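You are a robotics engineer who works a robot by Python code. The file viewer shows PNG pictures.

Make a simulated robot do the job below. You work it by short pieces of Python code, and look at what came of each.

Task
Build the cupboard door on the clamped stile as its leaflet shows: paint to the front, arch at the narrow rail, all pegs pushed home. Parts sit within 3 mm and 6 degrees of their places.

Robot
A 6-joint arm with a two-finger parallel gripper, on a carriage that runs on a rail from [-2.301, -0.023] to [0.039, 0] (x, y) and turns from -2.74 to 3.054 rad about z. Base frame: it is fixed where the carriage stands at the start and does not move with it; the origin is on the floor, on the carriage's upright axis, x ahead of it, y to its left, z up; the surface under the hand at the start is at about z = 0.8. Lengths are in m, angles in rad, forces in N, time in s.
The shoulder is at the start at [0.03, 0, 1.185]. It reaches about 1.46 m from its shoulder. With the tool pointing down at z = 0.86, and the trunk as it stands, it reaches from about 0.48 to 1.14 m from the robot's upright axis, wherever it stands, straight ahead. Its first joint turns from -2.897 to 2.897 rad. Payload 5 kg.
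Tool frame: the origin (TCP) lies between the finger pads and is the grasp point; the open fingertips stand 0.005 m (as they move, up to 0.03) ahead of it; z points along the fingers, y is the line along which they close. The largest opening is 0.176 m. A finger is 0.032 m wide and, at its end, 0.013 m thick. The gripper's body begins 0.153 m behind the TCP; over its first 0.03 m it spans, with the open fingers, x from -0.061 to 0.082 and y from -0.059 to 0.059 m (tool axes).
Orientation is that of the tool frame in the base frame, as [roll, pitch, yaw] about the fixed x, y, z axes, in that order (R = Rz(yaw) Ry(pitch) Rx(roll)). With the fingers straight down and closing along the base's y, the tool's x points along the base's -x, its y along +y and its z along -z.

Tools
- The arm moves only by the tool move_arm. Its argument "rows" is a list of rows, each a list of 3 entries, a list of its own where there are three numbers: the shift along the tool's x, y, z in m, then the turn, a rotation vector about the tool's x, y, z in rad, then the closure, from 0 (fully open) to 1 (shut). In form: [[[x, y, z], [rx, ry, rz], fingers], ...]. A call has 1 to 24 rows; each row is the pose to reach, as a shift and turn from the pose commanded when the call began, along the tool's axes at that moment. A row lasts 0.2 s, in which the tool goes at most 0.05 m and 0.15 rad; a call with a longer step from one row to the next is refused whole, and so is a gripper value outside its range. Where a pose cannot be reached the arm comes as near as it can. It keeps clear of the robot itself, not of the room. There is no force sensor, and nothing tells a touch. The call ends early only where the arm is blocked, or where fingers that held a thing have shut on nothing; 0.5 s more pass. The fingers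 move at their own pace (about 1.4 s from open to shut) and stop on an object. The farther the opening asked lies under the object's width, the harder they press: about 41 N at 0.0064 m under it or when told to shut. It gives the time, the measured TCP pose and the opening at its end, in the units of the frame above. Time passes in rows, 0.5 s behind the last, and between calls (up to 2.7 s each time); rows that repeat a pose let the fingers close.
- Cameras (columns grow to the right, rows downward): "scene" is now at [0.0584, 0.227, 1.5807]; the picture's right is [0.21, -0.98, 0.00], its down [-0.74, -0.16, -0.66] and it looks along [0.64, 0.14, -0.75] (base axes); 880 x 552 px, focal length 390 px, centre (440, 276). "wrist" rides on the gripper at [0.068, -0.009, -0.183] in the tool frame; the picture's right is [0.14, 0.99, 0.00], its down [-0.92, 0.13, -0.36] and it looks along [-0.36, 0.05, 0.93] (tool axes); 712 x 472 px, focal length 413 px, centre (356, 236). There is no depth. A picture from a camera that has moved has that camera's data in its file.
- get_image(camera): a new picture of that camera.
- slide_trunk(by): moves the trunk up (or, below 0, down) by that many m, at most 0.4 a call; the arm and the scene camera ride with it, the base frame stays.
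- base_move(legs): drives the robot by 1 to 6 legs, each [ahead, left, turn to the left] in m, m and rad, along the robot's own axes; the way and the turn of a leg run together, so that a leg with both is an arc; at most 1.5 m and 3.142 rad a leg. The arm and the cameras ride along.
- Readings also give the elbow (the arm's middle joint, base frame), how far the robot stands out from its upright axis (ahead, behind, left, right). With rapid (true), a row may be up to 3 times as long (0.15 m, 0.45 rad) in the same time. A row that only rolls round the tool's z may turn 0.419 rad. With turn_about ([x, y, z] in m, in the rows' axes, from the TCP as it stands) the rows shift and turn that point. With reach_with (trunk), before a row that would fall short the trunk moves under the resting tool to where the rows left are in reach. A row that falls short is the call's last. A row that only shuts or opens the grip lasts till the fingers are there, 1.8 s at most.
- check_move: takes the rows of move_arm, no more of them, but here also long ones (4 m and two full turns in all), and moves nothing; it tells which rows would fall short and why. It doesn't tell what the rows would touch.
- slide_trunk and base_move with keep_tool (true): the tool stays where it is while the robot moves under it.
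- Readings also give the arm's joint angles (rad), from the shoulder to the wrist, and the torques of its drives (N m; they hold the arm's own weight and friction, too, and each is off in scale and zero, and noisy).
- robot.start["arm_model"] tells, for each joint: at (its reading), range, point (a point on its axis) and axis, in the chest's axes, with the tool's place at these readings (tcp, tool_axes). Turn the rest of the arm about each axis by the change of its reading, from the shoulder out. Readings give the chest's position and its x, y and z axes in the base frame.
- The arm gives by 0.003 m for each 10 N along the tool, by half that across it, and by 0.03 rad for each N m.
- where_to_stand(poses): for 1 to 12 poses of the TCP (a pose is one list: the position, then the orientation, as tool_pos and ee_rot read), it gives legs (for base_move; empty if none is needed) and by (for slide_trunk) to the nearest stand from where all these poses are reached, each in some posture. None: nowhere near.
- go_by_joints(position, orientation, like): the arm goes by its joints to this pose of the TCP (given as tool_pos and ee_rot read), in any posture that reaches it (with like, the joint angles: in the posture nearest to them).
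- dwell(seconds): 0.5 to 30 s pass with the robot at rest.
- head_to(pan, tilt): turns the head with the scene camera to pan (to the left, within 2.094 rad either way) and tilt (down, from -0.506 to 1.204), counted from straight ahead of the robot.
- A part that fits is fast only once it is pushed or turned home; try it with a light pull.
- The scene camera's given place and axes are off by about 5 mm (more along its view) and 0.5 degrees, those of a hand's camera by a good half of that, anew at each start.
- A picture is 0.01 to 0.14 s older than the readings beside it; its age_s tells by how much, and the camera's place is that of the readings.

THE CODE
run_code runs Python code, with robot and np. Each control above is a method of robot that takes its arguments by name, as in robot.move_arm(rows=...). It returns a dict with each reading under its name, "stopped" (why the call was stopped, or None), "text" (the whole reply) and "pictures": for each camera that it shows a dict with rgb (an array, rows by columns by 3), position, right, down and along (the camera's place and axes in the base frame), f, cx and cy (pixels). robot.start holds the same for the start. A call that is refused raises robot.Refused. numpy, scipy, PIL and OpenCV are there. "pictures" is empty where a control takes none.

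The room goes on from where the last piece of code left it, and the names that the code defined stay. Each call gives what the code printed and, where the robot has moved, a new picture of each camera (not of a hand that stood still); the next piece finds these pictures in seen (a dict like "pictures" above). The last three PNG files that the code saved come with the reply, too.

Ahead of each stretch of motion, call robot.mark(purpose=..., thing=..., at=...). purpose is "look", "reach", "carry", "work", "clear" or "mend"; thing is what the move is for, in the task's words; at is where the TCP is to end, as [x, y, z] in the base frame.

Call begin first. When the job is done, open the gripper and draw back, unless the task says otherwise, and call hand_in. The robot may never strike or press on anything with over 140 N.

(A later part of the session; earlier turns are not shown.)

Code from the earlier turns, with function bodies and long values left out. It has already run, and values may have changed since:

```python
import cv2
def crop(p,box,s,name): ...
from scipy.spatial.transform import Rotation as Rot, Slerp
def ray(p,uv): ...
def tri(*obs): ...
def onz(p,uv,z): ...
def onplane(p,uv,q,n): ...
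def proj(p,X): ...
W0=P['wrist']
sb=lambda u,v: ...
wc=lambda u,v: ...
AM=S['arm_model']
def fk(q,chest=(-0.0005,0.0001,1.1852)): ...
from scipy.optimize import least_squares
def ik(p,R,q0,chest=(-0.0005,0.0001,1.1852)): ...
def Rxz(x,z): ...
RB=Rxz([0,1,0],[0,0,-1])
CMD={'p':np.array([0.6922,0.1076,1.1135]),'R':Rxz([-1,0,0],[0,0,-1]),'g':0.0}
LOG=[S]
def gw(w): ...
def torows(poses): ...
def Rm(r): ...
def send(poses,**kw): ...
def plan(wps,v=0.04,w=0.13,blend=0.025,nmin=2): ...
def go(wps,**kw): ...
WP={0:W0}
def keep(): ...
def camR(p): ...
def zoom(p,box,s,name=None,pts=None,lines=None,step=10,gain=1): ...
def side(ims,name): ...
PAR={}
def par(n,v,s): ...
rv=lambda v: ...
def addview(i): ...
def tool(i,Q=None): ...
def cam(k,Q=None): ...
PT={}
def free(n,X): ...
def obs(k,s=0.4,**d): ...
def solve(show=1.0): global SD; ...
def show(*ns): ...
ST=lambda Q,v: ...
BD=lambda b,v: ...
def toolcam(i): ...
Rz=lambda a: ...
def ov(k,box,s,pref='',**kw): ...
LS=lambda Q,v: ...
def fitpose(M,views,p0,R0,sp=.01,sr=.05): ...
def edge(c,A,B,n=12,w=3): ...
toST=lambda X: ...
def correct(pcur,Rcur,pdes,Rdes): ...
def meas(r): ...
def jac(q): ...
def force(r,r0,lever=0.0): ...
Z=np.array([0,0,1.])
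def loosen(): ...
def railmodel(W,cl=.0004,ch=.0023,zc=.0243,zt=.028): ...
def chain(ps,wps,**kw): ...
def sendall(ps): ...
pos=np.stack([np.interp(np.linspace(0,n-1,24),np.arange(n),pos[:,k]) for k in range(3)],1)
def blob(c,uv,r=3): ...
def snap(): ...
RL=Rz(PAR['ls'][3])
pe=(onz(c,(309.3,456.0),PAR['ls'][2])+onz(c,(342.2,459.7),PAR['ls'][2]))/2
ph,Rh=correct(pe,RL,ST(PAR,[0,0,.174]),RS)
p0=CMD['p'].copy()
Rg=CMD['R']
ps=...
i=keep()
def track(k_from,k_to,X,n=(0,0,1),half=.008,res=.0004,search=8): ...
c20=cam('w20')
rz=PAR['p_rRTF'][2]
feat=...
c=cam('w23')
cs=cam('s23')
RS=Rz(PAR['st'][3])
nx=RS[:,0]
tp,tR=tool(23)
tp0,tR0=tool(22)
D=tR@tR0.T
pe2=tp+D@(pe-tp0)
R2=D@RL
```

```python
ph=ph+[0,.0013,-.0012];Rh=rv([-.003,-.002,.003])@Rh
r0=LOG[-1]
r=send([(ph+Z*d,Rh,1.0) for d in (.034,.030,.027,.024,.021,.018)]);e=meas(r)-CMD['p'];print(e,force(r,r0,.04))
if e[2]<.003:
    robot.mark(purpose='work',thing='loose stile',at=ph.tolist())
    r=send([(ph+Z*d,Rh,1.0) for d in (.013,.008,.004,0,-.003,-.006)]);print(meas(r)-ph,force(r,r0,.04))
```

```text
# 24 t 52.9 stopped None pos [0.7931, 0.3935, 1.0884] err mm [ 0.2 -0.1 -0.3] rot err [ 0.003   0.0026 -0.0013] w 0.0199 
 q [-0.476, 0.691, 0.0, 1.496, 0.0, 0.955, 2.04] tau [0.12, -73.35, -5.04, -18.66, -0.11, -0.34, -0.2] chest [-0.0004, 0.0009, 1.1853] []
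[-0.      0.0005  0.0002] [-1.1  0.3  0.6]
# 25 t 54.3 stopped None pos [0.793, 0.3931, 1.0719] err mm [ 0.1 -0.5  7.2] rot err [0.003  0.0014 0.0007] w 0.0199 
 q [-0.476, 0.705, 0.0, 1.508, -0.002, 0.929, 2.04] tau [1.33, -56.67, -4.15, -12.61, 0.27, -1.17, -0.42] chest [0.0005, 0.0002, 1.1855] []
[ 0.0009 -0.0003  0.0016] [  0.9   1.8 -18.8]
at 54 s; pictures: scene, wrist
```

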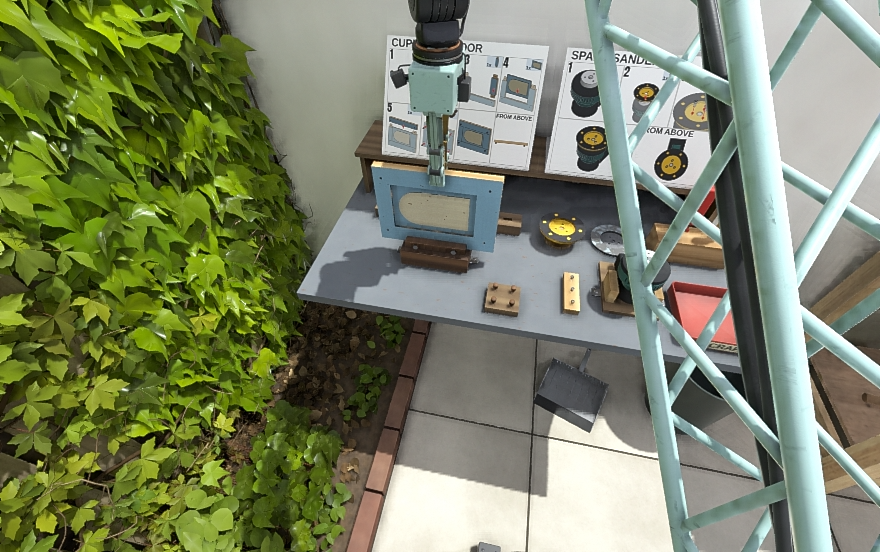

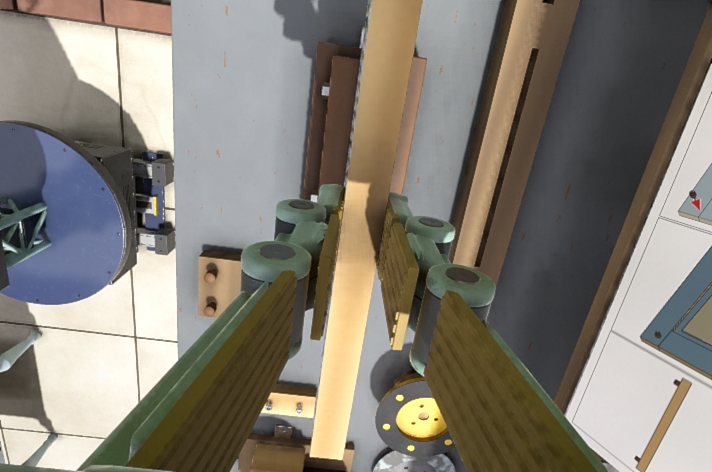

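```python
i=keep();cs=cam('s25')
zoom(cs,(365,152,512,262),9,'a.png')
print('holes',[toST(onplane(cs,blob(cs,proj(cs,ST(PAR,[-.01,y,z])),2),ST(PAR,[-.01,0,0]),nx)) for y in (.0265,.281) for z in (-.0146,.1446)])
show('bk','pz','gFR','gFL','gBR','gBL')
def circ(c,X,ax,r,n=24):
    ax=np.array(ax,float);a=np.cross(ax,[0,1,.3]);a/=np.linalg.norm(a);b=np.cross(ax,a);t=np.linspace(0,2*np.pi,n+1)
    u=proj(c,X+r*(np.cos(t)[:,None]*a+np.sin(t)[:,None]*b));return list(zip(u[:-1],u[1:]))
ims=[]
for k,n in (('w3','gBL'),('w17','gBL')):
    c=cam(k);X=PT[n](PAR);u=proj(c,X-Z*.008).astype(int);b=(u[0]-22,u[1]-20,u[0]+22,u[1]+20)
    ims+=[zoom(c,b,9,gain=1.5),zoom(c,b,9,gain=1.5,lines=circ(c,X,Z,.0065)+circ(c,X-Z*.012,Z,.0065)+circ(c,np.r_[X[:2],PAR['bk'][2]],Z,.003))]
side(ims,'b.png')
c=cam('w22');zoom(c,(665,135,700,170),15,'c.png',lines=circ(c,PT['hL'](PAR),nx,.003))
```

```text
holes [array([-0.01  ,  0.026 , -0.0144]), array([-0.01  ,  0.026 ,  0.1453]), array([-0.01  ,  0.2808, -0.0148]), array([-0.01  ,  0.2805,  0.1463])]
bk [0.6695 0.2075 0.8211 0.0093 0.0802 0.08  ] +- [0.0003 0.0003 0.003  0.0019 0.0002 0.0002]
pz [0.8371] +- [0.003]
gFR [0.6476 0.1851] +- [0.0004 0.0004]
gFL [0.6474 0.2293] +- [0.0004 0.0003]
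gBR [0.6917 0.1854] +- [0.0004 0.0003]
gBL [0.6914 0.2294] +- [0.0003 0.0003]
at 54 s; pictures: a.png, b.png, c.png
```

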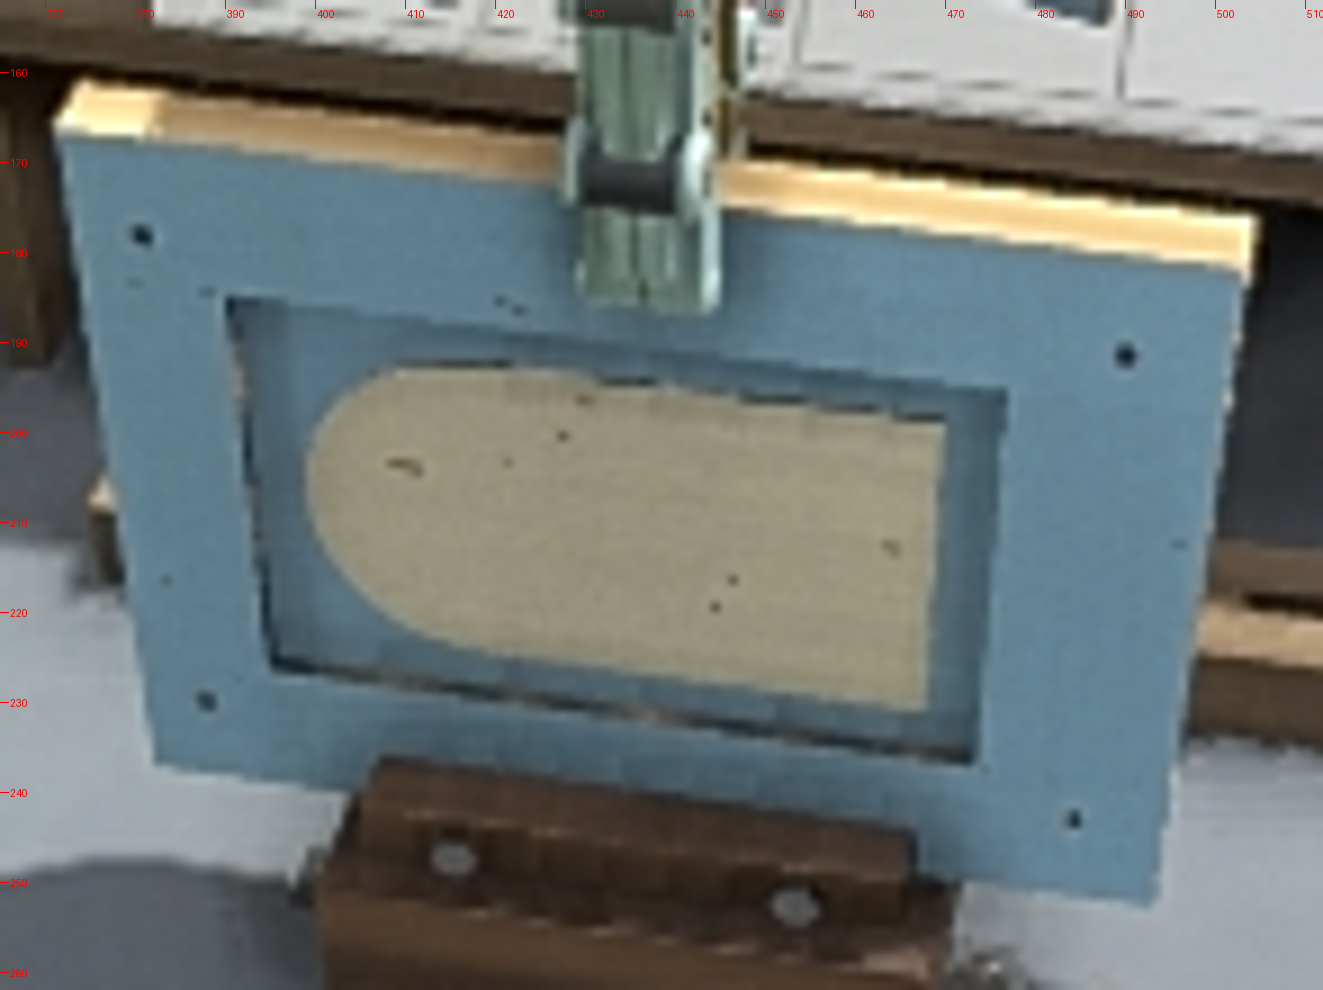

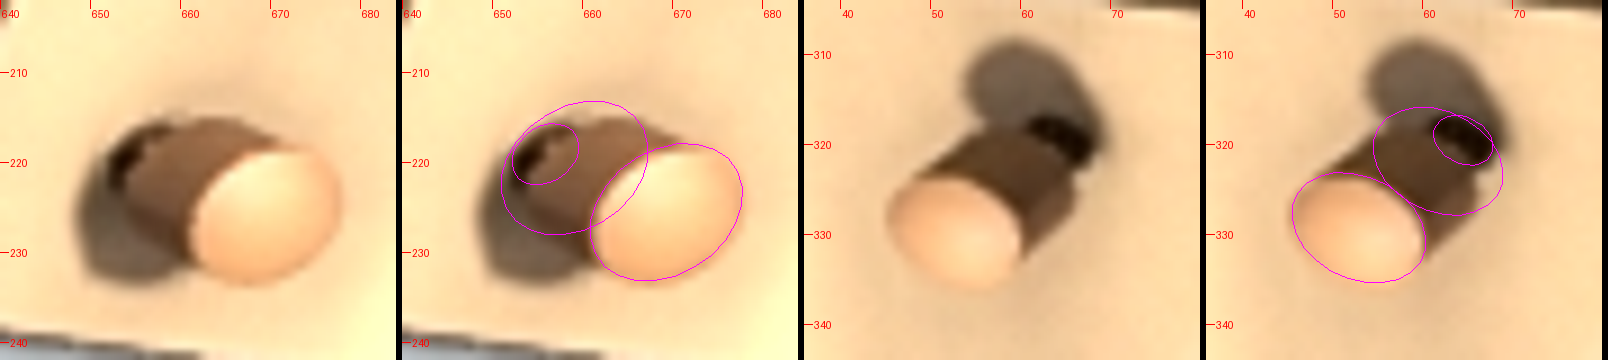

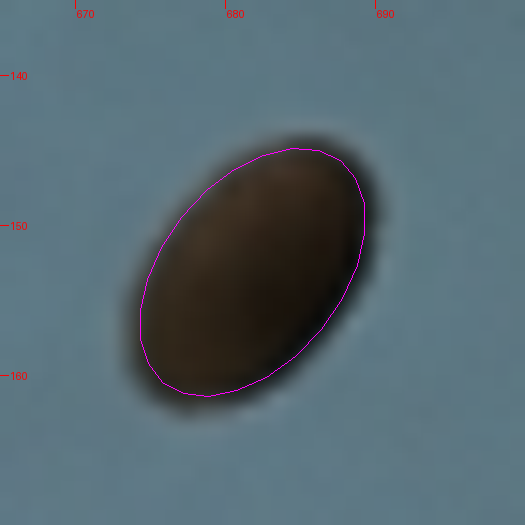

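```python
print('sander top',tri((cam('w0'),(118,182)),(cam('s0'),(650,260))))
def boxpts(x,y,z,n=(3,3,4)): return np.stack(np.meshgrid(*[np.linspace(*a,k) for a,k in zip((x,y,z),n)]),-1).reshape(-1,3)
HP=np.r_[boxpts((-.019,.019),(-.04,.04),(-.153,0),(2,2,8)),boxpts((-.061,.045),(-.062,.062),(-.26,-.153),(5,5,4)),boxpts((.045,.10),(-.03,.015),(-.23,-.175))]
OB={'table':((.595,-.4,.76),(1.2,.72,.802)),'door':((.772,.248,.85),(.805,.549,1.072)),'vise':((.742,.28,.8),(.85,.51,.857)),'jaw':((.75,.315,.8),(.83,.48,.886)),'block':((.63,.167,.8),(.71,.248,.838)),'screws':((.65,.02,.8),(.77,.08,.86)),'sander':((.62,-.18,.8),(.8,-.02,.95))}
def dist(Pn,o): return np.linalg.norm(np.maximum(np.maximum(np.array(OB[o][0])-Pn,Pn-OB[o][1]),0),axis=-1).min()
def clear(p,R,q,skip=()):
    pts=fk(q)[2];W=np.array([p-R[:,2]*s for s in (.28,.33)]+[pts[5]+(pts[3]-pts[5])*t for t in (.2,.5,1)])
    return min((min(dist(p+HP@R.T,o),dist(W,o)-.07),o) for o in OB if o not in skip)
AX=[np.array(a)/max(np.linalg.norm(a),1e-9) for a in AM['axis']];RNG=np.array(AM['range'])
def ik_an(p,R,flip,bx=0):
    w=p-R[:,2]*.333-np.array([.03+bx,0,1.1852]);az=np.arctan2(w[1],w[0]);rr=np.hypot(w[0],w[1]);a,b=.6512,.4757;D=np.hypot(rr,w[2])
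    q4=np.arccos(np.clip((D*D-a*a-b*b)/(2*a*b),-1,1));q2=np.arctan2(rr,w[2])-np.arctan2(b*np.sin(q4),a+b*np.cos(q4))
    F=Rz(az)@rv([0,q2+q4,0]);e=Rot.from_matrix(F.T@R).as_euler('ZYZ')
    if flip: e=np.array([e[0]+np.pi,-e[1],e[2]+np.pi])
    e=(e+np.pi)%(2*np.pi)-np.pi
    return np.array([-az,q2,0,q4,*e])
print(ik_an(meas(LOG[-1]),Rm(LOG[-1]),0),LOG[-1]['joint angles'])
def Rpeg(d,u,al):
    d=np.array(d,float);u=np.array(u,float);u=u-d*(u@d);u/=np.linalg.norm(u)
    return Rxz(np.cos(al)*u+np.sin(al)*d,np.cos(al)*d-np.sin(al)*u)
HOLES={'lowL':(.281,-.0146),'lowR':(.0265,-.0146),'topL':(.281,.1446),'topR':(.0265,.1446)}
hp=lambda n:ST(PAR,[-.01,*HOLES[n]])
res=[];D2=np.radians;ct=np.array([.012,0,.026])
for al in (15,25,35,45):
  for psi in range(0,360,15):
    Rp=Rpeg(-Z,[np.cos(D2(psi)),np.sin(D2(psi)),0],D2(al));pp=PT['gBL'](PAR)-Z*.005-Rp@ct
    for flip in (0,1):
      qp=ik_an(pp,Rp,flip)
      if (qp<RNG[:,0]+.1)[[4,5,6]].any() or (qp>RNG[:,1]-.1)[[4,5,6]].any() or abs(qp[5])<.25: continue
      cp=clear(pp,Rp,qp,('block',))
      if cp[0]<.025: continue
      for phi in range(0,181,15):
        Ri=Rpeg(nx,[0,np.cos(D2(phi)),np.sin(D2(phi))],D2(al));sl=Slerp([0,1],Rot.from_matrix([Rp,Ri]))(np.linspace(0,1,10)).as_matrix();tot=0;ok=True;cm=1;m6=9
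        for h in HOLES:
            pi_=hp(h)-nx*.04-Ri@ct;Q=np.array([qp]+[ik_an((pp+Z*.04)*(1-t)+pi_*t+Z*.03*np.sin(np.pi*t),sl[k],flip) for k,t in enumerate(np.linspace(0,1,10))]);Q=np.unwrap(Q,axis=0)
            ix=[0,1,3,4,5,6]
            if (Q<RNG[:,0]+.06)[:,ix].any() or (Q>RNG[:,1]-.06)[:,ix].any() or np.abs(Q[:,5]).min()<.22: ok=False;break
            tot+=np.abs(np.diff(Q,axis=0)).sum()/4;m6=min(m6,np.abs(Q[:,5]).min());cm=min(cm,clear(pi_,Ri,Q[-1],('door',))[0],clear(pi_+nx*.035,Ri,Q[-1],('door',))[0])
        if ok: res.append((round(tot,2),al,psi,phi,flip,round(np.degrees(Rot.from_matrix(Ri@Rp.T).magnitude())),round(cp[0],3),round(cm,3),round(m6,2)))
for al in (15,25,35,45):
    for fl in (0,1):
        for x in sorted([x for x in res if x[1]==al and x[4]==fl and x[7]>.004])[:7]: print([float(v) for v in x])
```

```text
sander top (array([ 0.7327, -0.0925,  0.9526]), [np.float64(0.8), np.float64(0.8)])
[-0.4756  0.769   0.      1.3499 -0.0003  1.0222  2.0364] [-0.476, 0.705, 0.0, 1.508, -0.002, 0.929, 2.04]
[5.66, 15.0, 150.0, 135.0, 1.0, 170.0, 0.029, 0.007, 0.3]
[7.28, 35.0, 300.0, 75.0, 0.0, 112.0, 0.025, 0.005, 0.25]
[7.3, 35.0, 285.0, 75.0, 0.0, 120.0, 0.036, 0.005, 0.22]
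[4.99, 35.0, 165.0, 75.0, 1.0, 159.0, 0.036, 0.005, 0.47]
[5.08, 35.0, 180.0, 75.0, 1.0, 169.0, 0.044, 0.005, 0.5]
[5.18, 35.0, 150.0, 75.0, 1.0, 148.0, 0.033, 0.005, 0.44]
[5.49, 35.0, 195.0, 75.0, 1.0, 180.0, 0.047, 0.005, 0.52]
[5.55, 35.0, 135.0, 75.0, 1.0, 138.0, 0.036, 0.005, 0.43]
[5.95, 35.0, 120.0, 75.0, 1.0, 129.0, 0.029, 0.005, 0.43]
[6.76, 45.0, 300.0, 75.0, 0.0, 112.0, 0.031, 0.008, 0.28]
[6.81, 45.0, 315.0, 75.0, 0.0, 105.0, 0.028, 0.008, 0.32]
[3.83, 45.0, 150.0, 75.0, 1.0, 148.0, 0.036, 0.008, 0.58]
[3.86, 45.0, 165.0, 75.0, 1.0, 159.0, 0.042, 0.008, 0.63]
[4.27, 45.0, 135.0, 75.0, 1.0, 138.0, 0.035, 0.008, 0.55]
[4.35, 45.0, 180.0, 75.0, 1.0, 169.0, 0.044, 0.008, 0.63]
[4.77, 45.0, 120.0, 75.0, 1.0, 129.0, 0.03, 0.008, 0.53]
[5.09, 45.0, 195.0, 75.0, 1.0, 180.0, 0.044, 0.008, 0.63]
at 54 s; pictures: none, as the robot has not moved
```

```python
def ik_an(p,R,flip,bx=0):
    w=p-R[:,2]*.333-np.array([.03+bx,0,1.1852]);az=np.arctan2(w[1],w[0]);rr=np.hypot(w[0],w[1]);a,b=.6512,.4726;D=np.hypot(rr,w[2])
    e4=np.arccos(np.clip((D*D-a*a-b*b)/(2*a*b),-1,1));e2=np.arctan2(rr,w[2])-np.arctan2(b*np.sin(e4),a+b*np.cos(e4))
    q2=e2-.0692;q4=e2+e4+.0956-q2
    F=Rz(az)@rv([0,q2+q4,0]);e=Rot.from_matrix(F.T@R).as_euler('ZYZ')
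    if flip: e=np.array([e[0]+np.pi,-e[1],e[2]+np.pi])
    e=(e+np.pi)%(2*np.pi)-np.pi
    return np.array([-az,q2,0,q4,*e])
print(ik_an(meas(LOG[-1]),Rm(LOG[-1]),0),LOG[-1]['joint angles'])
Rt=Rpeg(nx,[0,-1,1],.4);qt=ik_an(hp('lowL'),Rt,1);print(qt,fk(qt)[0]-hp('lowL'),Rot.from_matrix(fk(qt)[1]@Rt.T).magnitude())
HP=np.r_[boxpts((-.019,.019),(-.032,.032),(-.153,-.003),(2,2,8)),boxpts((-.061,.045),(-.062,.062),(-.26,-.153),(5,5,4)),boxpts((.045,.10),(-.03,.015),(-.23,-.175))]
res=[]
for al in (20,30,45):
  for psi in range(0,360,15):
    Rp=Rpeg(-Z,[np.cos(D2(psi)),np.sin(D2(psi)),0],D2(al));pp=PT['gBL'](PAR)-Z*.005-Rp@ct
    for flip in (0,1):
      qp=ik_an(pp,Rp,flip)
      if (qp<RNG[:,0]+.1)[[4,5,6]].any() or (qp>RNG[:,1]-.1)[[4,5,6]].any() or abs(qp[5])<.25: continue
      cp=clear(pp,Rp,qp,('block',))
      if cp[0]<.02: continue
      for phi in range(0,181,15):
        Ri=Rpeg(nx,[0,np.cos(D2(phi)),np.sin(D2(phi))],D2(al));sl=Slerp([0,1],Rot.from_matrix([Rp,Ri]))(np.linspace(0,1,10)).as_matrix();tot=0;ok=True;cm=(1,'');m6=9
        for h in HOLES:
            pi_=hp(h)-nx*.04-Ri@ct;Q=np.array([qp]+[ik_an((pp+Z*.04)*(1-t)+pi_*t+Z*.03*np.sin(np.pi*t),sl[k],flip) for k,t in enumerate(np.linspace(0,1,10))]);Q=np.unwrap(Q,axis=0)
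            if (Q<RNG[:,0]+.06)[:,ix].any() or (Q>RNG[:,1]-.06)[:,ix].any() or np.abs(Q[:,5]).min()<.22: ok=False;break
            tot+=np.abs(np.diff(Q,axis=0)).sum()/4;m6=min(m6,np.abs(Q[:,5]).min());cm=min(cm,clear(pi_,Ri,Q[-1],('door','jaw')),clear(pi_+nx*.035,Ri,Q[-1],('door','jaw')))
        if ok: res.append((round(tot,2),al,psi,phi,flip,round(np.degrees(Rot.from_matrix(Ri@Rp.T).magnitude())),round(cp[0],3),round(cm[0],3),round(m6,2),cm[1],qp[4:].round(2).tolist()))
for al in (20,30,45):
    for fl in (0,1):
        for x in sorted([x for x in res if x[1]==al and x[4]==fl and x[7]>.004],key=lambda x:x[0]+x[5]/25)[:6]: print(*x)
```

```text
[-0.4756  0.7047  0.      1.5083 -0.0003  0.928   2.0364] [-0.476, 0.705, 0.0, 1.508, -0.002, 0.929, 2.04]
[-0.7729  1.0898  0.      2.0918  0.4692 -1.3274 -2.2963] [-0.0005  0.      0.0002] 0.0002389146249009531
6.61 20 285 30 0 149 0.021 0.006 0.48 vise [0.78, 0.5, -2.38]
7.07 20 270 30 0 159 0.022 0.006 0.4 vise [1.0, 0.41, -2.35]
7.76 20 255 30 0 170 0.033 0.006 0.31 vise [1.3, 0.32, -2.38]
7.21 20 105 30 1 98 0.021 0.006 0.4 vise [2.46, -0.56, -0.73]
7.38 20 120 30 1 104 0.023 0.006 0.37 vise [2.27, -0.46, -0.78]
7.61 20 135 30 1 112 0.032 0.006 0.32 vise [2.01, -0.37, -0.79]
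7.86 20 150 30 1 120 0.039 0.006 0.28 vise [1.67, -0.29, -0.71]
5.74 45 315 45 0 120 0.028 0.006 0.66 vise [0.62, 1.15, -2.74]
5.39 45 315 30 0 129 0.028 0.005 0.84 vise [0.62, 1.15, -2.74]
6.34 45 315 60 0 112 0.028 0.01 0.46 vise [0.62, 1.15, -2.74]
5.9 45 300 45 0 129 0.031 0.006 0.62 vise [0.82, 1.02, -2.74]
6.39 45 300 60 0 120 0.031 0.01 0.43 vise [0.82, 1.02, -2.74]
5.66 45 300 30 0 139 0.031 0.005 0.8 vise [0.82, 1.02, -2.74]
3.94 45 105 30 1 98 0.031 0.005 0.88 vise [2.22, -0.96, -0.39]
3.7 45 120 30 1 104 0.038 0.005 0.85 vise [1.95, -0.85, -0.31]
3.66 45 120 45 1 112 0.038 0.006 0.79 vise [1.95, -0.85, -0.31]
3.7 45 135 30 1 112 0.043 0.005 0.78 vise [1.59, -0.78, -0.16]
4.05 45 105 45 1 104 0.031 0.006 0.79 vise [2.22, -0.96, -0.39]
3.5 45 135 45 1 120 0.043 0.006 0.78 vise [1.59, -0.78, -0.16]
at 54 s; pictures: none, as the robot has not moved
```

```python
OB['vise']=((.742,.303,.8),(.85,.492,.857));OB['tabs']=((.775,.275,.8),(.81,.52,.822));OB['jaw']=((.756,.315,.8),(.83,.48,.886))
for al in (30,35):
  for psi in (105,120,135):
    Rp=Rpeg(-Z,[np.cos(D2(psi)),np.sin(D2(psi)),0],D2(al));pp=PT['gBL'](PAR)-Z*.005-Rp@ct;qp=ik_an(pp,Rp,1)
    for phi in (30,45):
        Ri=Rpeg(nx,[0,np.cos(D2(phi)),np.sin(D2(phi))],D2(al))
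        print(al,psi,phi,round(np.degrees(Rot.from_matrix(Ri@Rp.T).magnitude())),qp[4:].round(2),np.round(clear(pp,Rp,qp,('block',))[0],3))
        if psi==120:
            for h in HOLES:
                pi_=hp(h)-nx*.04-Ri@ct;q=ik_an(pi_,Ri,1);print('    ',h,q.round(2),clear(pi_,Ri,q,('door',)),clear(pi_+nx*.035,Ri,q,('door',)))
side([zoom(W0,(105,165,185,285),7),zoom(W0,(520,218,615,340),7)],'a.png')
side([zoom(WP[1],(300,172,325,200),12,step=5,gain=1.3),zoom(WP[1],(400,186,425,214),12,step=5,gain=1.3),zoom(WP[16],(310,172,335,200),12,step=5,gain=1.5),zoom(WP[16],(392,186,417,214),12,step=5,gain=1.5)],'b.png')
side([zoom(WP[4],(325,175,355,205),12,step=5,gain=1.3),zoom(WP[17],(340,175,390,215),12,step=5,gain=2)],'c.png')
```

```text
30 105 30 98 [ 2.32 -0.71 -0.54] 0.028
30 105 45 104 [ 2.32 -0.71 -0.54] 0.028
30 120 30 104 [ 2.07 -0.6  -0.52] 0.04
     lowL [-1.04  1.15  0.    1.72  1.57 -1.31  1.76] (np.float64(0.04642246213888457), 'table') (np.float64(0.03451342623750301), 'jaw')
     lowR [-0.81  1.1   0.    2.19  1.24 -1.36  2.18] (np.float64(0.021330820781067395), 'vise') (np.float64(0.006606863470992819), 'jaw')
     topL [-1.04  0.93  0.    1.79  1.61 -1.31  1.6 ] (np.float64(0.14385975453109864), 'jaw') (np.float64(0.1346166198411241), 'jaw')
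     topR [-0.81  0.82  0.    2.27  1.28 -1.3   1.98] (np.float64(0.1371913620708242), 'jaw') (np.float64(0.1278470607618767), 'jaw')
30 120 45 112 [ 2.07 -0.6  -0.52] 0.04
     lowL [-1.02  1.09  0.    1.8   1.5  -1.18  2.02] (np.float64(0.04895091998333523), 'table') (np.float64(0.028100700099346107), 'jaw')
     lowR [-0.78  1.04  0.    2.25  1.11 -1.27  2.43] (np.float64(0.026280302398945868), 'vise') (np.float64(0.003247403497847079), 'jaw')
     topL [-1.02  0.87  0.    1.86  1.57 -1.17  1.83] (np.float64(0.1494162161248742), 'jaw') (np.float64(0.14053900172114817), 'jaw')
     topR [-0.78  0.76  0.    2.31  1.18 -1.18  2.21] (np.float64(0.1375260324472843), 'jaw') (np.float64(0.12820612590393063), 'jaw')
30 135 30 112 [ 1.73 -0.52 -0.42] 0.049
30 135 45 120 [ 1.73 -0.52 -0.42] 0.049
35 105 30 98 [ 2.28 -0.79 -0.48] 0.032
35 105 45 104 [ 2.28 -0.79 -0.48] 0.032
35 120 30 104 [ 2.01 -0.68 -0.43] 0.048
     lowL [-1.04  1.15  0.    1.66  1.67 -1.3   1.67] (np.float64(0.04821590536159037), 'table') (np.float64(0.03799362728906091), 'jaw')
     lowR [-0.82  1.08  0.    2.14  1.34 -1.3   2.09] (np.float64(0.019993024655616323), 'vise') (np.float64(0.00502742915689236), 'jaw')
     topL [-1.04  0.93  0.    1.72  1.71 -1.32  1.51] (np.float64(0.14691326817851416), 'jaw') (np.float64(0.13764085797279738), 'jaw')
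     topR [-0.82  0.81  0.    2.21  1.4  -1.26  1.89] (np.float64(0.13838617781405071), 'jaw') (np.float64(0.12887834333773485), 'jaw')
35 120 45 112 [ 2.01 -0.68 -0.43] 0.048
     lowL [-1.02  1.08  0.    1.75  1.61 -1.14  1.91] (np.float64(0.051487209167446646), 'table') (np.float64(0.03131371198988266), 'jaw')
     lowR [-0.78  1.01  0.    2.21  1.2  -1.18  2.34] (np.float64(0.025802057215239767), 'vise') (np.float64(0.0019549117429922824), 'jaw')
     topL [-1.02  0.86  0.    1.8   1.69 -1.16  1.72] (np.float64(0.1529319040518167), 'jaw') (np.float64(0.14404743903835932), 'jaw')
     topR [-0.78  0.73  0.    2.26  1.3  -1.11  2.1 ] (np.float64(0.13971326869255737), 'jaw') (np.float64(0.13030230473884852), 'jaw')
35 135 30 112 [ 1.66 -0.6  -0.31] 0.05
35 135 45 120 [ 1.66 -0.6  -0.31] 0.05
at 54 s; pictures: a.png, b.png, c.png
```

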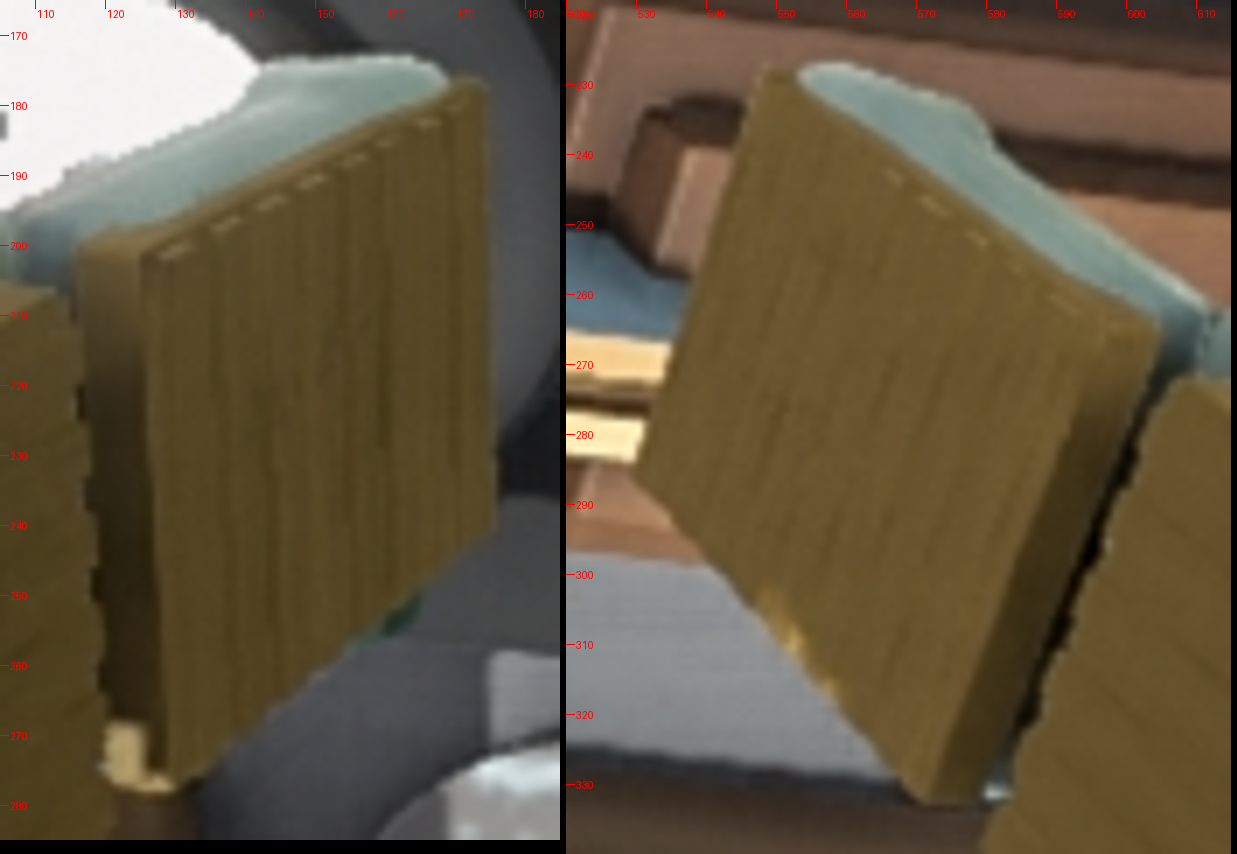

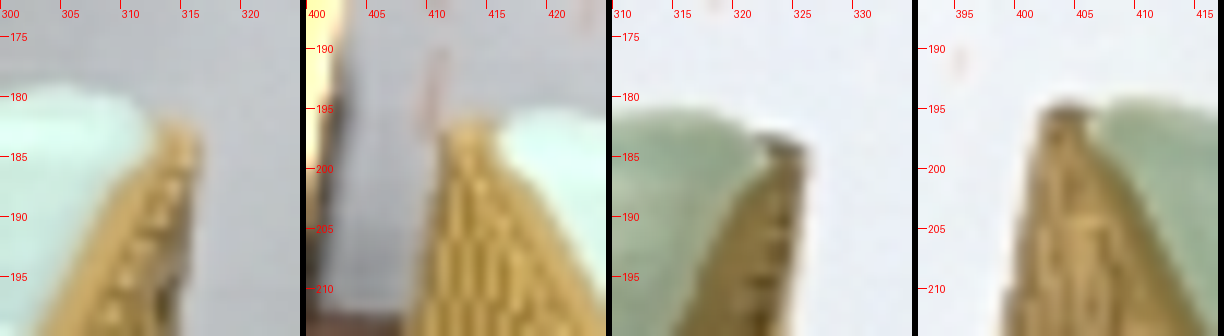

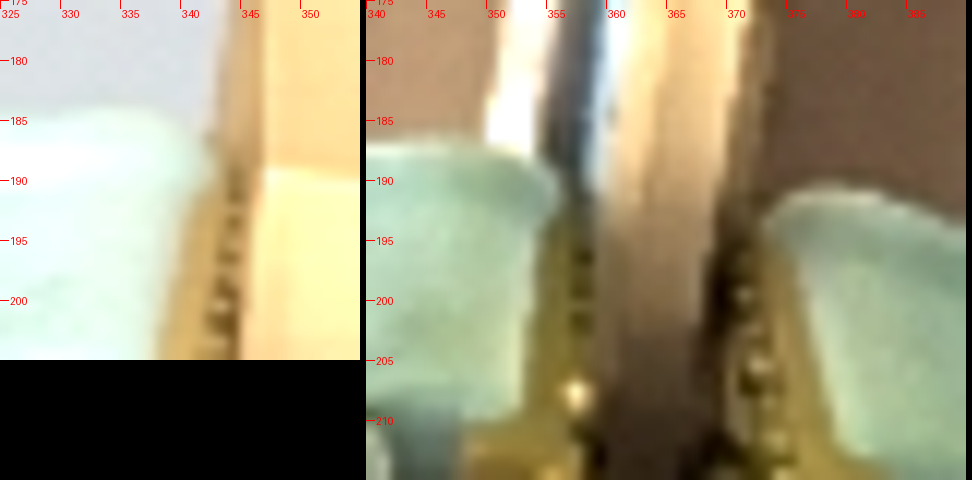

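```python
tc=toolcam(0)
def pair(a,b,w):
    from scipy.optimize import brentq
    z=brentq(lambda z:onz(tc,b,z)[1]-onz(tc,a,z)[1]-w,-.12,.1);return onz(tc,a,z),onz(tc,b,z)
print('open tip +x',pair((174.5,176.5),(548.2,226.8),.1762))
print('open tip -x',pair((176.0,240.3),(529.5,285.0),.1762))
print('open base +x',pair((127.5,200.5),(595,263.5),.1762))
print('open base -x',pair((130.5,277.5),(570,331.8),.1762))
print('50',pair((316.9,182.5),(411.5,195.8),.0497));print('40',pair((326.3,183.8),(402.2,194.6),.040))
print([onplane(tc,u,(.0155,0,0),(1,0,0)) for u in ((316.9,182.5),(411.5,195.8),(326.3,183.8),(402.2,194.6))])
show('he')
print('jaw top R front',tri((cam('w0'),(455+82.0,225+13.8)),(cam('s0'),sb(815,625))))
side([zoom(WP[15],(295,50,385,135),8),zoom(W0,(495,200,560,265),10)],'a.png')
```

```text
open tip +x (array([ 0.0164, -0.0879,  0.0012]), array([0.0162, 0.0883, 0.0012]))
open tip -x (array([-0.0152, -0.0877,  0.0012]), array([-0.0152,  0.0885,  0.0012]))
open base +x (array([ 0.017 , -0.0879, -0.0403]), array([ 0.0161,  0.0883, -0.0403]))
open base -x (array([-0.014 , -0.0881, -0.0411]), array([-0.0144,  0.0881, -0.0411]))
50 (array([ 0.0166, -0.0247,  0.0246]), array([0.0164, 0.025 , 0.0246]))
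40 (array([ 0.0165, -0.0198,  0.0252]), array([0.0162, 0.0202, 0.0252]))
[array([ 0.0155, -0.025 ,  0.029 ]), array([0.0155, 0.0256, 0.0279]), array([ 0.0155, -0.02  ,  0.0289]), array([0.0155, 0.0206, 0.0278])]
he [ 0.0015 -0.0025 -0.0015  0.0023  0.0043 -0.001 ] +- [0.0004 0.0004 0.0029 0.0008 0.0009 0.0012]
jaw top R front (array([0.7597, 0.3171, 0.8747]), [np.float64(0.9), np.float64(0.9)])
at 54 s; pictures: a.png
```

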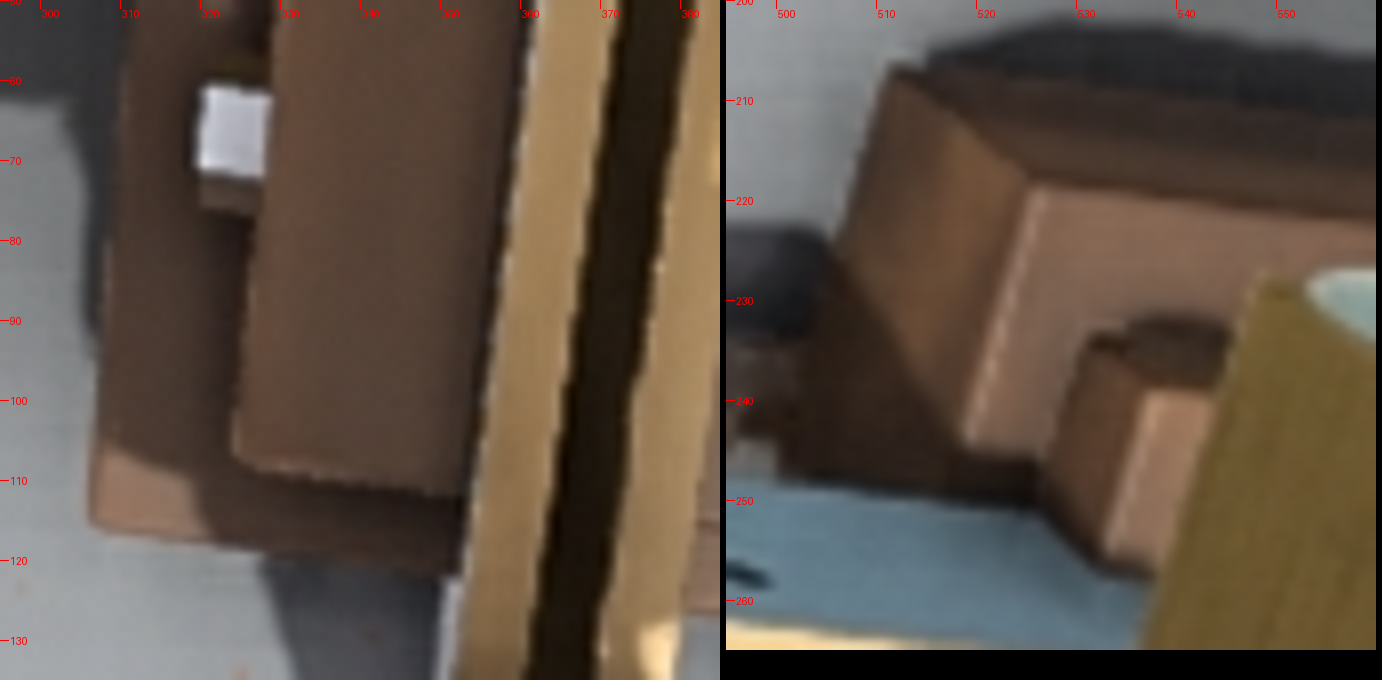

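```python
par('pad',[.0158,.0047],[.0005,.0007])
def _pad(Q,sx,sy):
    p,R=tool(0,Q);return p+R@np.array([sx*Q['pad'][0],sy*.0881,Q['pad'][1]])
for n,sx,sy,uv in (('q1',1,-1,(174.5,176.5)),('q2',1,1,(548.2,226.8)),('q3',-1,-1,(176.0,240.3)),('q4',-1,1,(529.5,285.0))):
    PT[n]=lambda Q,sx=sx,sy=sy:_pad(Q,sx,sy);obs('w0',.5,**{n:uv})
solve();show('he','f','pad','st','ls','pz','bk');tc=toolcam(0);print(pair((326.3,183.8),(402.2,194.6),.040))
RS=Rz(PAR['st'][3]);nx=RS[:,0]
def hand(w):
    t=np.linspace(0,2*np.pi,12);F=[boxpts((-.016,.016),(-w/2-.0135,w/2+.0135),(-.06,.029),(4,2,12)),boxpts((-.018,.018),(-.045,.045),(-.153,-.08),(2,2,4))]
    for zj in (-.012,-.06):
        for s in (-1,1):
            for x in (-.018,0,.018): F.append(np.stack([x+0*t,s*(w/2+.016+.0095*np.cos(t)),zj+.0095*np.sin(t)],1))
    return np.concatenate(F+[boxpts((-.061,.045),(-.062,.062),(-.26,-.153),(5,5,4)),boxpts((.045,.10),(-.03,.015),(-.23,-.175))])
HP=hand(.026);AL=D2(30)
dT=np.array([np.sin(AL),0,np.cos(AL)]);uT=np.array([np.cos(AL),0,-np.sin(AL)])
corner=np.array([.0158,0,.0295]);topT=corner-uT*.0015-dT*.0085   # centre of the head's top, in the tool frame
Rins=lambda phi:Rpeg(nx,[0,np.cos(D2(phi)),np.sin(D2(phi))],AL)
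for phi in (20,30,45,60,70):
    for h in ('lowR','lowL'):
        Ri=Rins(phi);p=hp(h)-nx*.010-Ri@topT;q=ik_an(p,Ri,1);print(phi,h,q.round(2),clear(p,Ri,q,('door',)))
Rp=Rpeg(-Z,[np.cos(D2(120)),np.sin(D2(120)),0],AL)
pp=PT['gBL'](PAR)-Rp@topT;print(pp)
for a in ((.793,.393,1.13),(.70,.36,1.14),(.62,.32,1.14)):
  for hh in (.05,.12):
    qa=ik_an(np.array(a),RB,0);qb=ik_an(pp+Z*hh,Rp,1);out=[]
    for t in np.linspace(0,1,11):
        q=qa+(qb-qa)*t;p,R,_=fk(q);out.append((round(float(clear(p,R,q)[0]),3),p.round(2).tolist()))
    print(a,hh,min(out),out[3],out[5],out[8])
```

```text
rms px 0.179 [('w0', 'lRBF', [-1.2, -0.4])]
he [ 0.0009 -0.0028  0.0017  0.002   0.005  -0.0016] +- [0.0003 0.0002 0.0008 0.0007 0.0008 0.0009]
f [0.0004 0.0024] +- [0.0017 0.0038]
pad [0.0158 0.0045] +- [0.0001 0.0007]
st [0.7944 0.2484 0.8938 0.0088] +- [0.0002 0.0002 0.0008 0.0011]
ls [0.6983 0.312  0.8437 0.1131] +- [0.0003 0.0002 0.0009 0.0013]
pz [0.834] +- [0.0009]
bk [0.6696 0.2074 0.818  0.0098 0.0802 0.08  ] +- [0.0003 0.0003 0.0009 0.0018 0.0002 0.0002]
(array([ 0.0161, -0.0201,  0.0283]), array([0.0158, 0.0199, 0.0283]))
20 lowR [-0.79  1.15  0.    2.09  1.26 -1.43  1.97] (np.float64(0.0), 'vise')
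20 lowL [-1.01  1.21  0.    1.63  1.56 -1.39  1.57] (np.float64(0.018388423770684035), 'jaw')
30 lowR [-0.77  1.11  0.    2.13  1.2  -1.35  2.13] (np.float64(0.0009518533929178119), 'vise')
30 lowL [-1.01  1.17  0.    1.68  1.54 -1.3   1.72] (np.float64(0.013967041627312885), 'jaw')
45 lowR [-0.74  1.05  0.    2.2   1.09 -1.26  2.38] (np.float64(0.00030064937209761666), 'vise')
45 lowL [-0.99  1.1   0.    1.76  1.48 -1.17  1.98] (np.float64(0.012189235733107207), 'jaw')
60 lowR [-0.69  1.    0.    2.26  0.92 -1.19  2.66] (np.float64(0.002234543291604645), 'jaw')
60 lowL [-0.96  1.05  0.    1.84  1.36 -1.05  2.28] (np.float64(0.013196578715286419), 'vise')
70 lowR [-0.65  0.98  0.    2.3   0.79 -1.18  2.86] (np.float64(0.0029352313059838445), 'jaw')
70 lowL [-0.94  1.02  0.    1.9   1.25 -1.    2.51] (np.float64(0.00783994695431241), 'vise')
[0.6902 0.2316 0.8589]
(0.793, 0.393, 1.13) 0.05 (0.0, [0.77, 0.3, 0.92]) (0.0, [0.81, 0.55, 1.08]) (0.0, [0.85, 0.54, 1.04]) (0.0, [0.82, 0.38, 0.95])
(0.793, 0.393, 1.13) 0.12 (0.0, [0.77, 0.3, 1.0]) (0.001, [0.82, 0.55, 1.11]) (0.021, [0.86, 0.54, 1.1]) (0.0, [0.83, 0.37, 1.02])
(0.7, 0.36, 1.14) 0.05 (0.0, [0.74, 0.51, 1.08]) (0.0, [0.74, 0.51, 1.08]) (0.0, [0.8, 0.5, 1.05]) (0.0, [0.8, 0.36, 0.96])
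(0.7, 0.36, 1.14) 0.12 (0.0, [0.76, 0.29, 1.0]) (0.021, [0.75, 0.51, 1.11]) (0.0, [0.82, 0.5, 1.1]) (0.0, [0.81, 0.35, 1.03])
(0.62, 0.32, 1.14) 0.05 (0.0, [0.74, 0.28, 0.93]) (0.046, [0.69, 0.46, 1.09]) (0.0, [0.76, 0.46, 1.05]) (0.0, [0.78, 0.34, 0.96])
(0.62, 0.32, 1.14) 0.12 (0.0, [0.75, 0.28, 1.0]) (0.04, [0.7, 0.47, 1.11]) (0.0, [0.78, 0.46, 1.1]) (0.0, [0.79, 0.33, 1.03])
at 54 s; pictures: none, as the robot has not moved
```

```python
print('jaw',tri((cam('w0'),(537.0,238.8)),(cam('w15'),(324.0,108.3))),'vise',tri((cam('w0'),(525.5,218.3)),(cam('w15'),(306.0,116.0))))
OB.update(vise=((.741,.305,.8),(.85,.491,.851)),jaw=((.757,.317,.8),(.83,.479,.873)),table=((.595,-.4,.76),(1.2,.72,.80)),block=((.63,.167,.8),(.71,.248,.835)))
HP=hand(.022)
for phi in (30,45,60):
    for h in ('lowR','lowL'):
        Ri=Rins(phi);p=hp(h)-nx*.010-Ri@topT;q=ik_an(p,Ri,1);print(phi,h,q.round(2),clear(p,Ri,q,('door',)))
def posewrist(p,w):
    """tool orientation at TCP p for wrist angles w=(q5,q6,q7)"""
    s=least_squares(lambda x:fk(np.r_[x[0],x[1],0,x[2],w])[0]-p,[-.4,.7,1.8]);q=np.r_[s.x[0],s.x[1],0,s.x[2],w];return fk(q)[1],q
hov=pp+Z*.028;qh=ik_an(hov,Rp,1);print(qh)
up=ph+[0,0,.052]
pos=np.array([x[0] for x in chain([(up,Rh,0)],[((.725,.345,1.125),None,None),((.665,.27,1.03),None,None),((.675,.24,.95),None,None),(hov,None,None)],v=.022,blend=.03)]);n=len(pos);print(n)
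q0_=ik_an(up,Rh,0);k=np.arange(1,n+1)/n
q6=np.interp(k,[0,.55,.7,1],[q0_[5],-.28,-.45,qh[5]]);q5=np.interp(k,[0,.52,1],[q0_[4],0,qh[4]]);sm=np.interp(k,[0,1],[q0_[4]+q0_[6],qh[4]+qh[6]])
way=[];Rl=Rh
for j in range(n):
    R,q=posewrist(pos[j],[q5[j],q6[j],sm[j]-q5[j]])
    if j==n-1:R=Rp
    way.append((pos[j],R,gw(.04-.014*min(1,2*k[j]))));print(pos[j],q[4:].round(2),round(Rot.from_matrix(R@Rl.T).magnitude(),3),np.round(clear(pos[j],R,q)[0],3));Rl=R
ck=robot.check_move(rows=torows([(up,Rh,gw(.04))]+way+[(hp('lowL')-nx*.05-Rins(30)@topT,Rins(30),1.0)]));print(ck['text'])
```

```text
Traceback (most recent call last):
  File "code49", line 1, in <module>
    print('jaw',tri((cam('w0'),(537.0,238.8)),(cam('w15'),(324.0,108.3))),'vise',tri((cam('w0'),(525.5,218.3)),(cam('w15'),(306.0,116.0))))
                                               ~~~^^^^^^^
  File "code7", line 19, in cam
    p,R=tool(i,Q);pos=p+R@(HE_t+Q['he'][:3]);C=R@rv(Q['he'][3:])@HE_R;b=WP[i];f=b['f']*(1+Q['f'][0])
        ~~~~^^^^^
  File "code7", line 15, in tool
    Q=Q or PAR;p,R=TOOL[i];v=Q['v%d'%i];return p+v[:3],rv(v[3:])@R
                   ~~~~^^^
KeyError: 15
at 54 s; pictures: none, as the robot has not moved
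```

```python
addview(15);loosen()
print('jaw',tri((cam('w0'),(537.0,238.8)),(cam('w15'),(324.0,108.3))),'vise',tri((cam('w0'),(525.5,218.3)),(cam('w15'),(306.0,116.0))))
OB.update(vise=((.741,.305,.8),(.85,.491,.851)),jaw=((.757,.317,.8),(.83,.479,.873)),table=((.595,-.4,.76),(1.2,.72,.80)),block=((.63,.167,.8),(.71,.248,.835)))
HP=hand(.022)
for phi in (30,45,60):
    for h in ('lowR','lowL'):
        Ri=Rins(phi);p=hp(h)-nx*.010-Ri@topT;q=ik_an(p,Ri,1);print(phi,h,q.round(2),clear(p,Ri,q,('door',)))
def posewrist(p,w):
    s=least_squares(lambda x:fk(np.r_[x[0],x[1],0,x[2],w])[0]-p,[-.4,.7,1.8]);q=np.r_[s.x[0],s.x[1],0,s.x[2],w];return fk(q)[1],q
hov=pp+Z*.028;qh=ik_an(hov,Rp,1);print(qh)
up=ph+[0,0,.052]
pos=np.array([x[0] for x in chain([(up,Rh,0)],[((.725,.345,1.125),None,None),((.665,.27,1.03),None,None),((.675,.24,.95),None,None),(hov,None,None)],v=.022,blend=.03)])[1:];n=len(pos);print(n)
q0_=ik_an(up,Rh,0);k=np.arange(1,n+1)/n
q6=np.interp(k,[0,.55,.7,1],[q0_[5],-.28,-.45,qh[5]]);q5=np.interp(k,[0,.52,1],[q0_[4],0,qh[4]]);sm=np.interp(k,[0,1],[q0_[4]+q0_[6],qh[4]+qh[6]])
way=[];Rl=Rh
for j in range(n):
    R,q=posewrist(pos[j],[q5[j],q6[j],sm[j]-q5[j]])
    if j==n-1:R=Rp
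    way.append((pos[j],R,gw(.04-.014*min(1,2*k[j]))));print(pos[j],q[4:].round(2),round(Rot.from_matrix(R@Rl.T).magnitude(),3),np.round(clear(pos[j],R,q)[0],3));Rl=R
ck=robot.check_move(rows=torows([(up,Rh,gw(.04))]+way+[(hp('lowL')-nx*.05-Rins(30)@topT,Rins(30),1.0)]));print(ck['text'])
```

```text
15 read [0.7945 0.2734 1.0242] fk [0.7939 0.2741 1.0231] cam [0.7934 0.2741 1.0237] rots [array([ 0.001 , -0.0013,  0.0001]), array([-0.0004, -0.0002,  0.0008]), array([-0.0003,  0.0007, -0.0005])]
jaw (array([0.7596, 0.3178, 0.8691]), [np.float64(0.4), np.float64(0.4)]) vise (array([0.7439, 0.3081, 0.8484]), [np.float64(0.3), np.float64(0.3)])
30 lowR [-0.77  1.11  0.    2.13  1.2  -1.35  2.13] (np.float64(0.005534966513548258), 'vise')
30 lowL [-1.01  1.17  0.    1.68  1.54 -1.3   1.72] (np.float64(0.021308418546002975), 'jaw')
45 lowR [-0.74  1.05  0.    2.2   1.09 -1.26  2.38] (np.float64(0.0056481936215740615), 'jaw')
45 lowL [-0.99  1.1   0.    1.76  1.48 -1.17  1.98] (np.float64(0.01553644866106399), 'jaw')
60 lowR [-0.69  1.    0.    2.26  0.92 -1.19  2.66] (np.float64(0.008963402253907956), 'vise')
60 lowL [-0.96  1.05  0.    1.84  1.36 -1.05  2.28] (np.float64(0.016051213625102756), 'jaw')
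[-0.5773  0.797   0.      2.021   2.1131 -0.6223 -0.5761]
19
[0.7853 0.3882 1.1229] [-0.    0.88  2.01] 0.079 0.022
[0.7685 0.3762 1.1235] [-0.    0.76  1.99] 0.069 0.025
[0.7517 0.3641 1.1241] [-0.    0.64  1.96] 0.07 0.027
[0.7362 0.3522 1.1222] [-0.    0.51  1.93] 0.068 0.027
[0.723  0.3404 1.1156] [-0.    0.39  1.91] 0.064 0.027
[0.7121 0.3288 1.1044] [-0.    0.27  1.88] 0.058 0.028
[0.7029 0.3173 1.09  ] [-0.    0.15  1.85] 0.054 0.033
[0.6937 0.3059 1.0754] [-0.    0.02  1.83] 0.052 0.041
[0.6845 0.2944 1.0609] [-0.  -0.1  1.8] 0.05 0.05
[0.6758 0.2831 1.0462] [ 0.03 -0.22  1.75] 0.049 0.058
[0.6702 0.2729 1.0302] [ 0.26 -0.31  1.49] 0.084 0.062
[0.6681 0.2641 1.0128] [ 0.49 -0.37  1.23] 0.105 0.064
[0.6695 0.2565 0.994 ] [ 0.72 -0.43  0.97] 0.124 0.062
[0.672  0.2494 0.9747] [ 0.95 -0.47  0.71] 0.126 0.06
[0.675  0.2433 0.9553] [ 1.19 -0.5   0.46] 0.123 0.058
[0.6787 0.2387 0.9357] [ 1.42 -0.53  0.2 ] 0.118 0.057
[0.6832 0.2354 0.9159] [ 1.65 -0.56 -0.06] 0.113 0.043
[0.688  0.2328 0.8959] [ 1.88 -0.59 -0.32] 0.11 0.026
[0.6902 0.2316 0.8869] [ 2.11 -0.62 -0.58] 0.106 0.019
every row is in reach
at 54 s; pictures: scene, wrist
```

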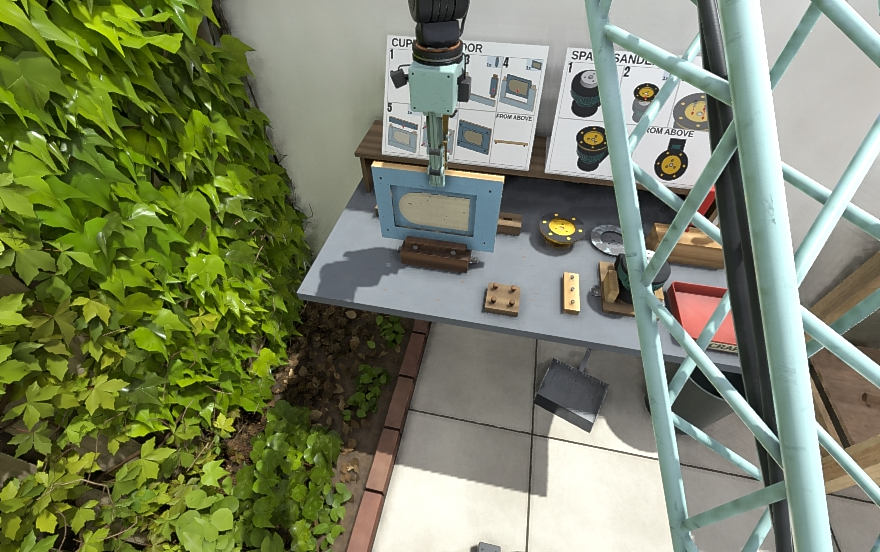

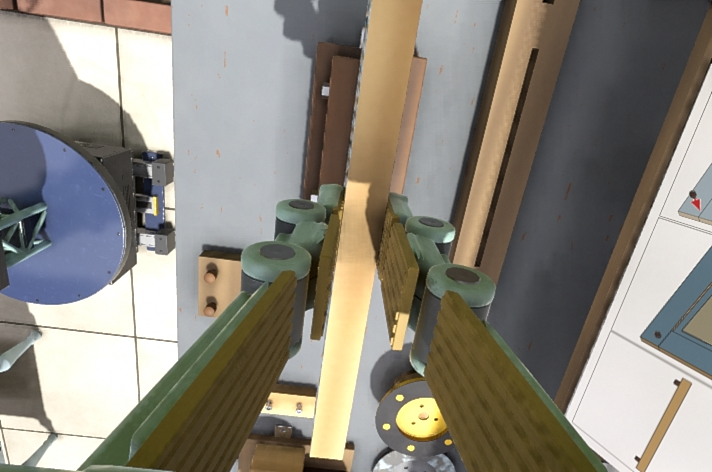

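```python
robot.mark(purpose='clear',thing='loose stile',at=up.tolist())
r=send(chain([(ph-Z*.001,Rh,1.0),(ph-Z*.001,Rh,gw(.04))],[(up,None,None)],v=.03));snap()
robot.mark(purpose='reach',thing='peg',at=pp.tolist())
r=send([way[j] for j in [0,2,4,6,7,8,9,10,11,12,13,14,15,16,17,18]])
```

```text
# 26 t 56.2 stopped None pos [0.7932, 0.3929, 1.1221] err mm [ 0.3 -0.7 -0.6] rot err [0.003  0.0014 0.0007] w 0.0401 
 q [-0.476, 0.665, 0.0, 1.471, 0.0, 1.004, 2.04] tau [1.02, -68.26, -5.41, -18.33, -0.09, -0.42, -0.08] chest [-0.0003, 0.0002, 1.1848] []
# 27 t 59.8 stopped None pos [0.6907, 0.2338, 0.8879] err mm [0.5 2.2 1. ] rot err [ 0.0011  0.0012 -0.0017] w 0.028 
 q [-0.578, 0.796, 0.0, 2.016, 2.126, -0.625, -0.588] tau [0.88, -64.1, -4.46, -8.49, -0.7, -1.62, -0.08] chest [-0.0004, -0.0, 1.1849] []
at 60 s; pictures: scene, wrist
```

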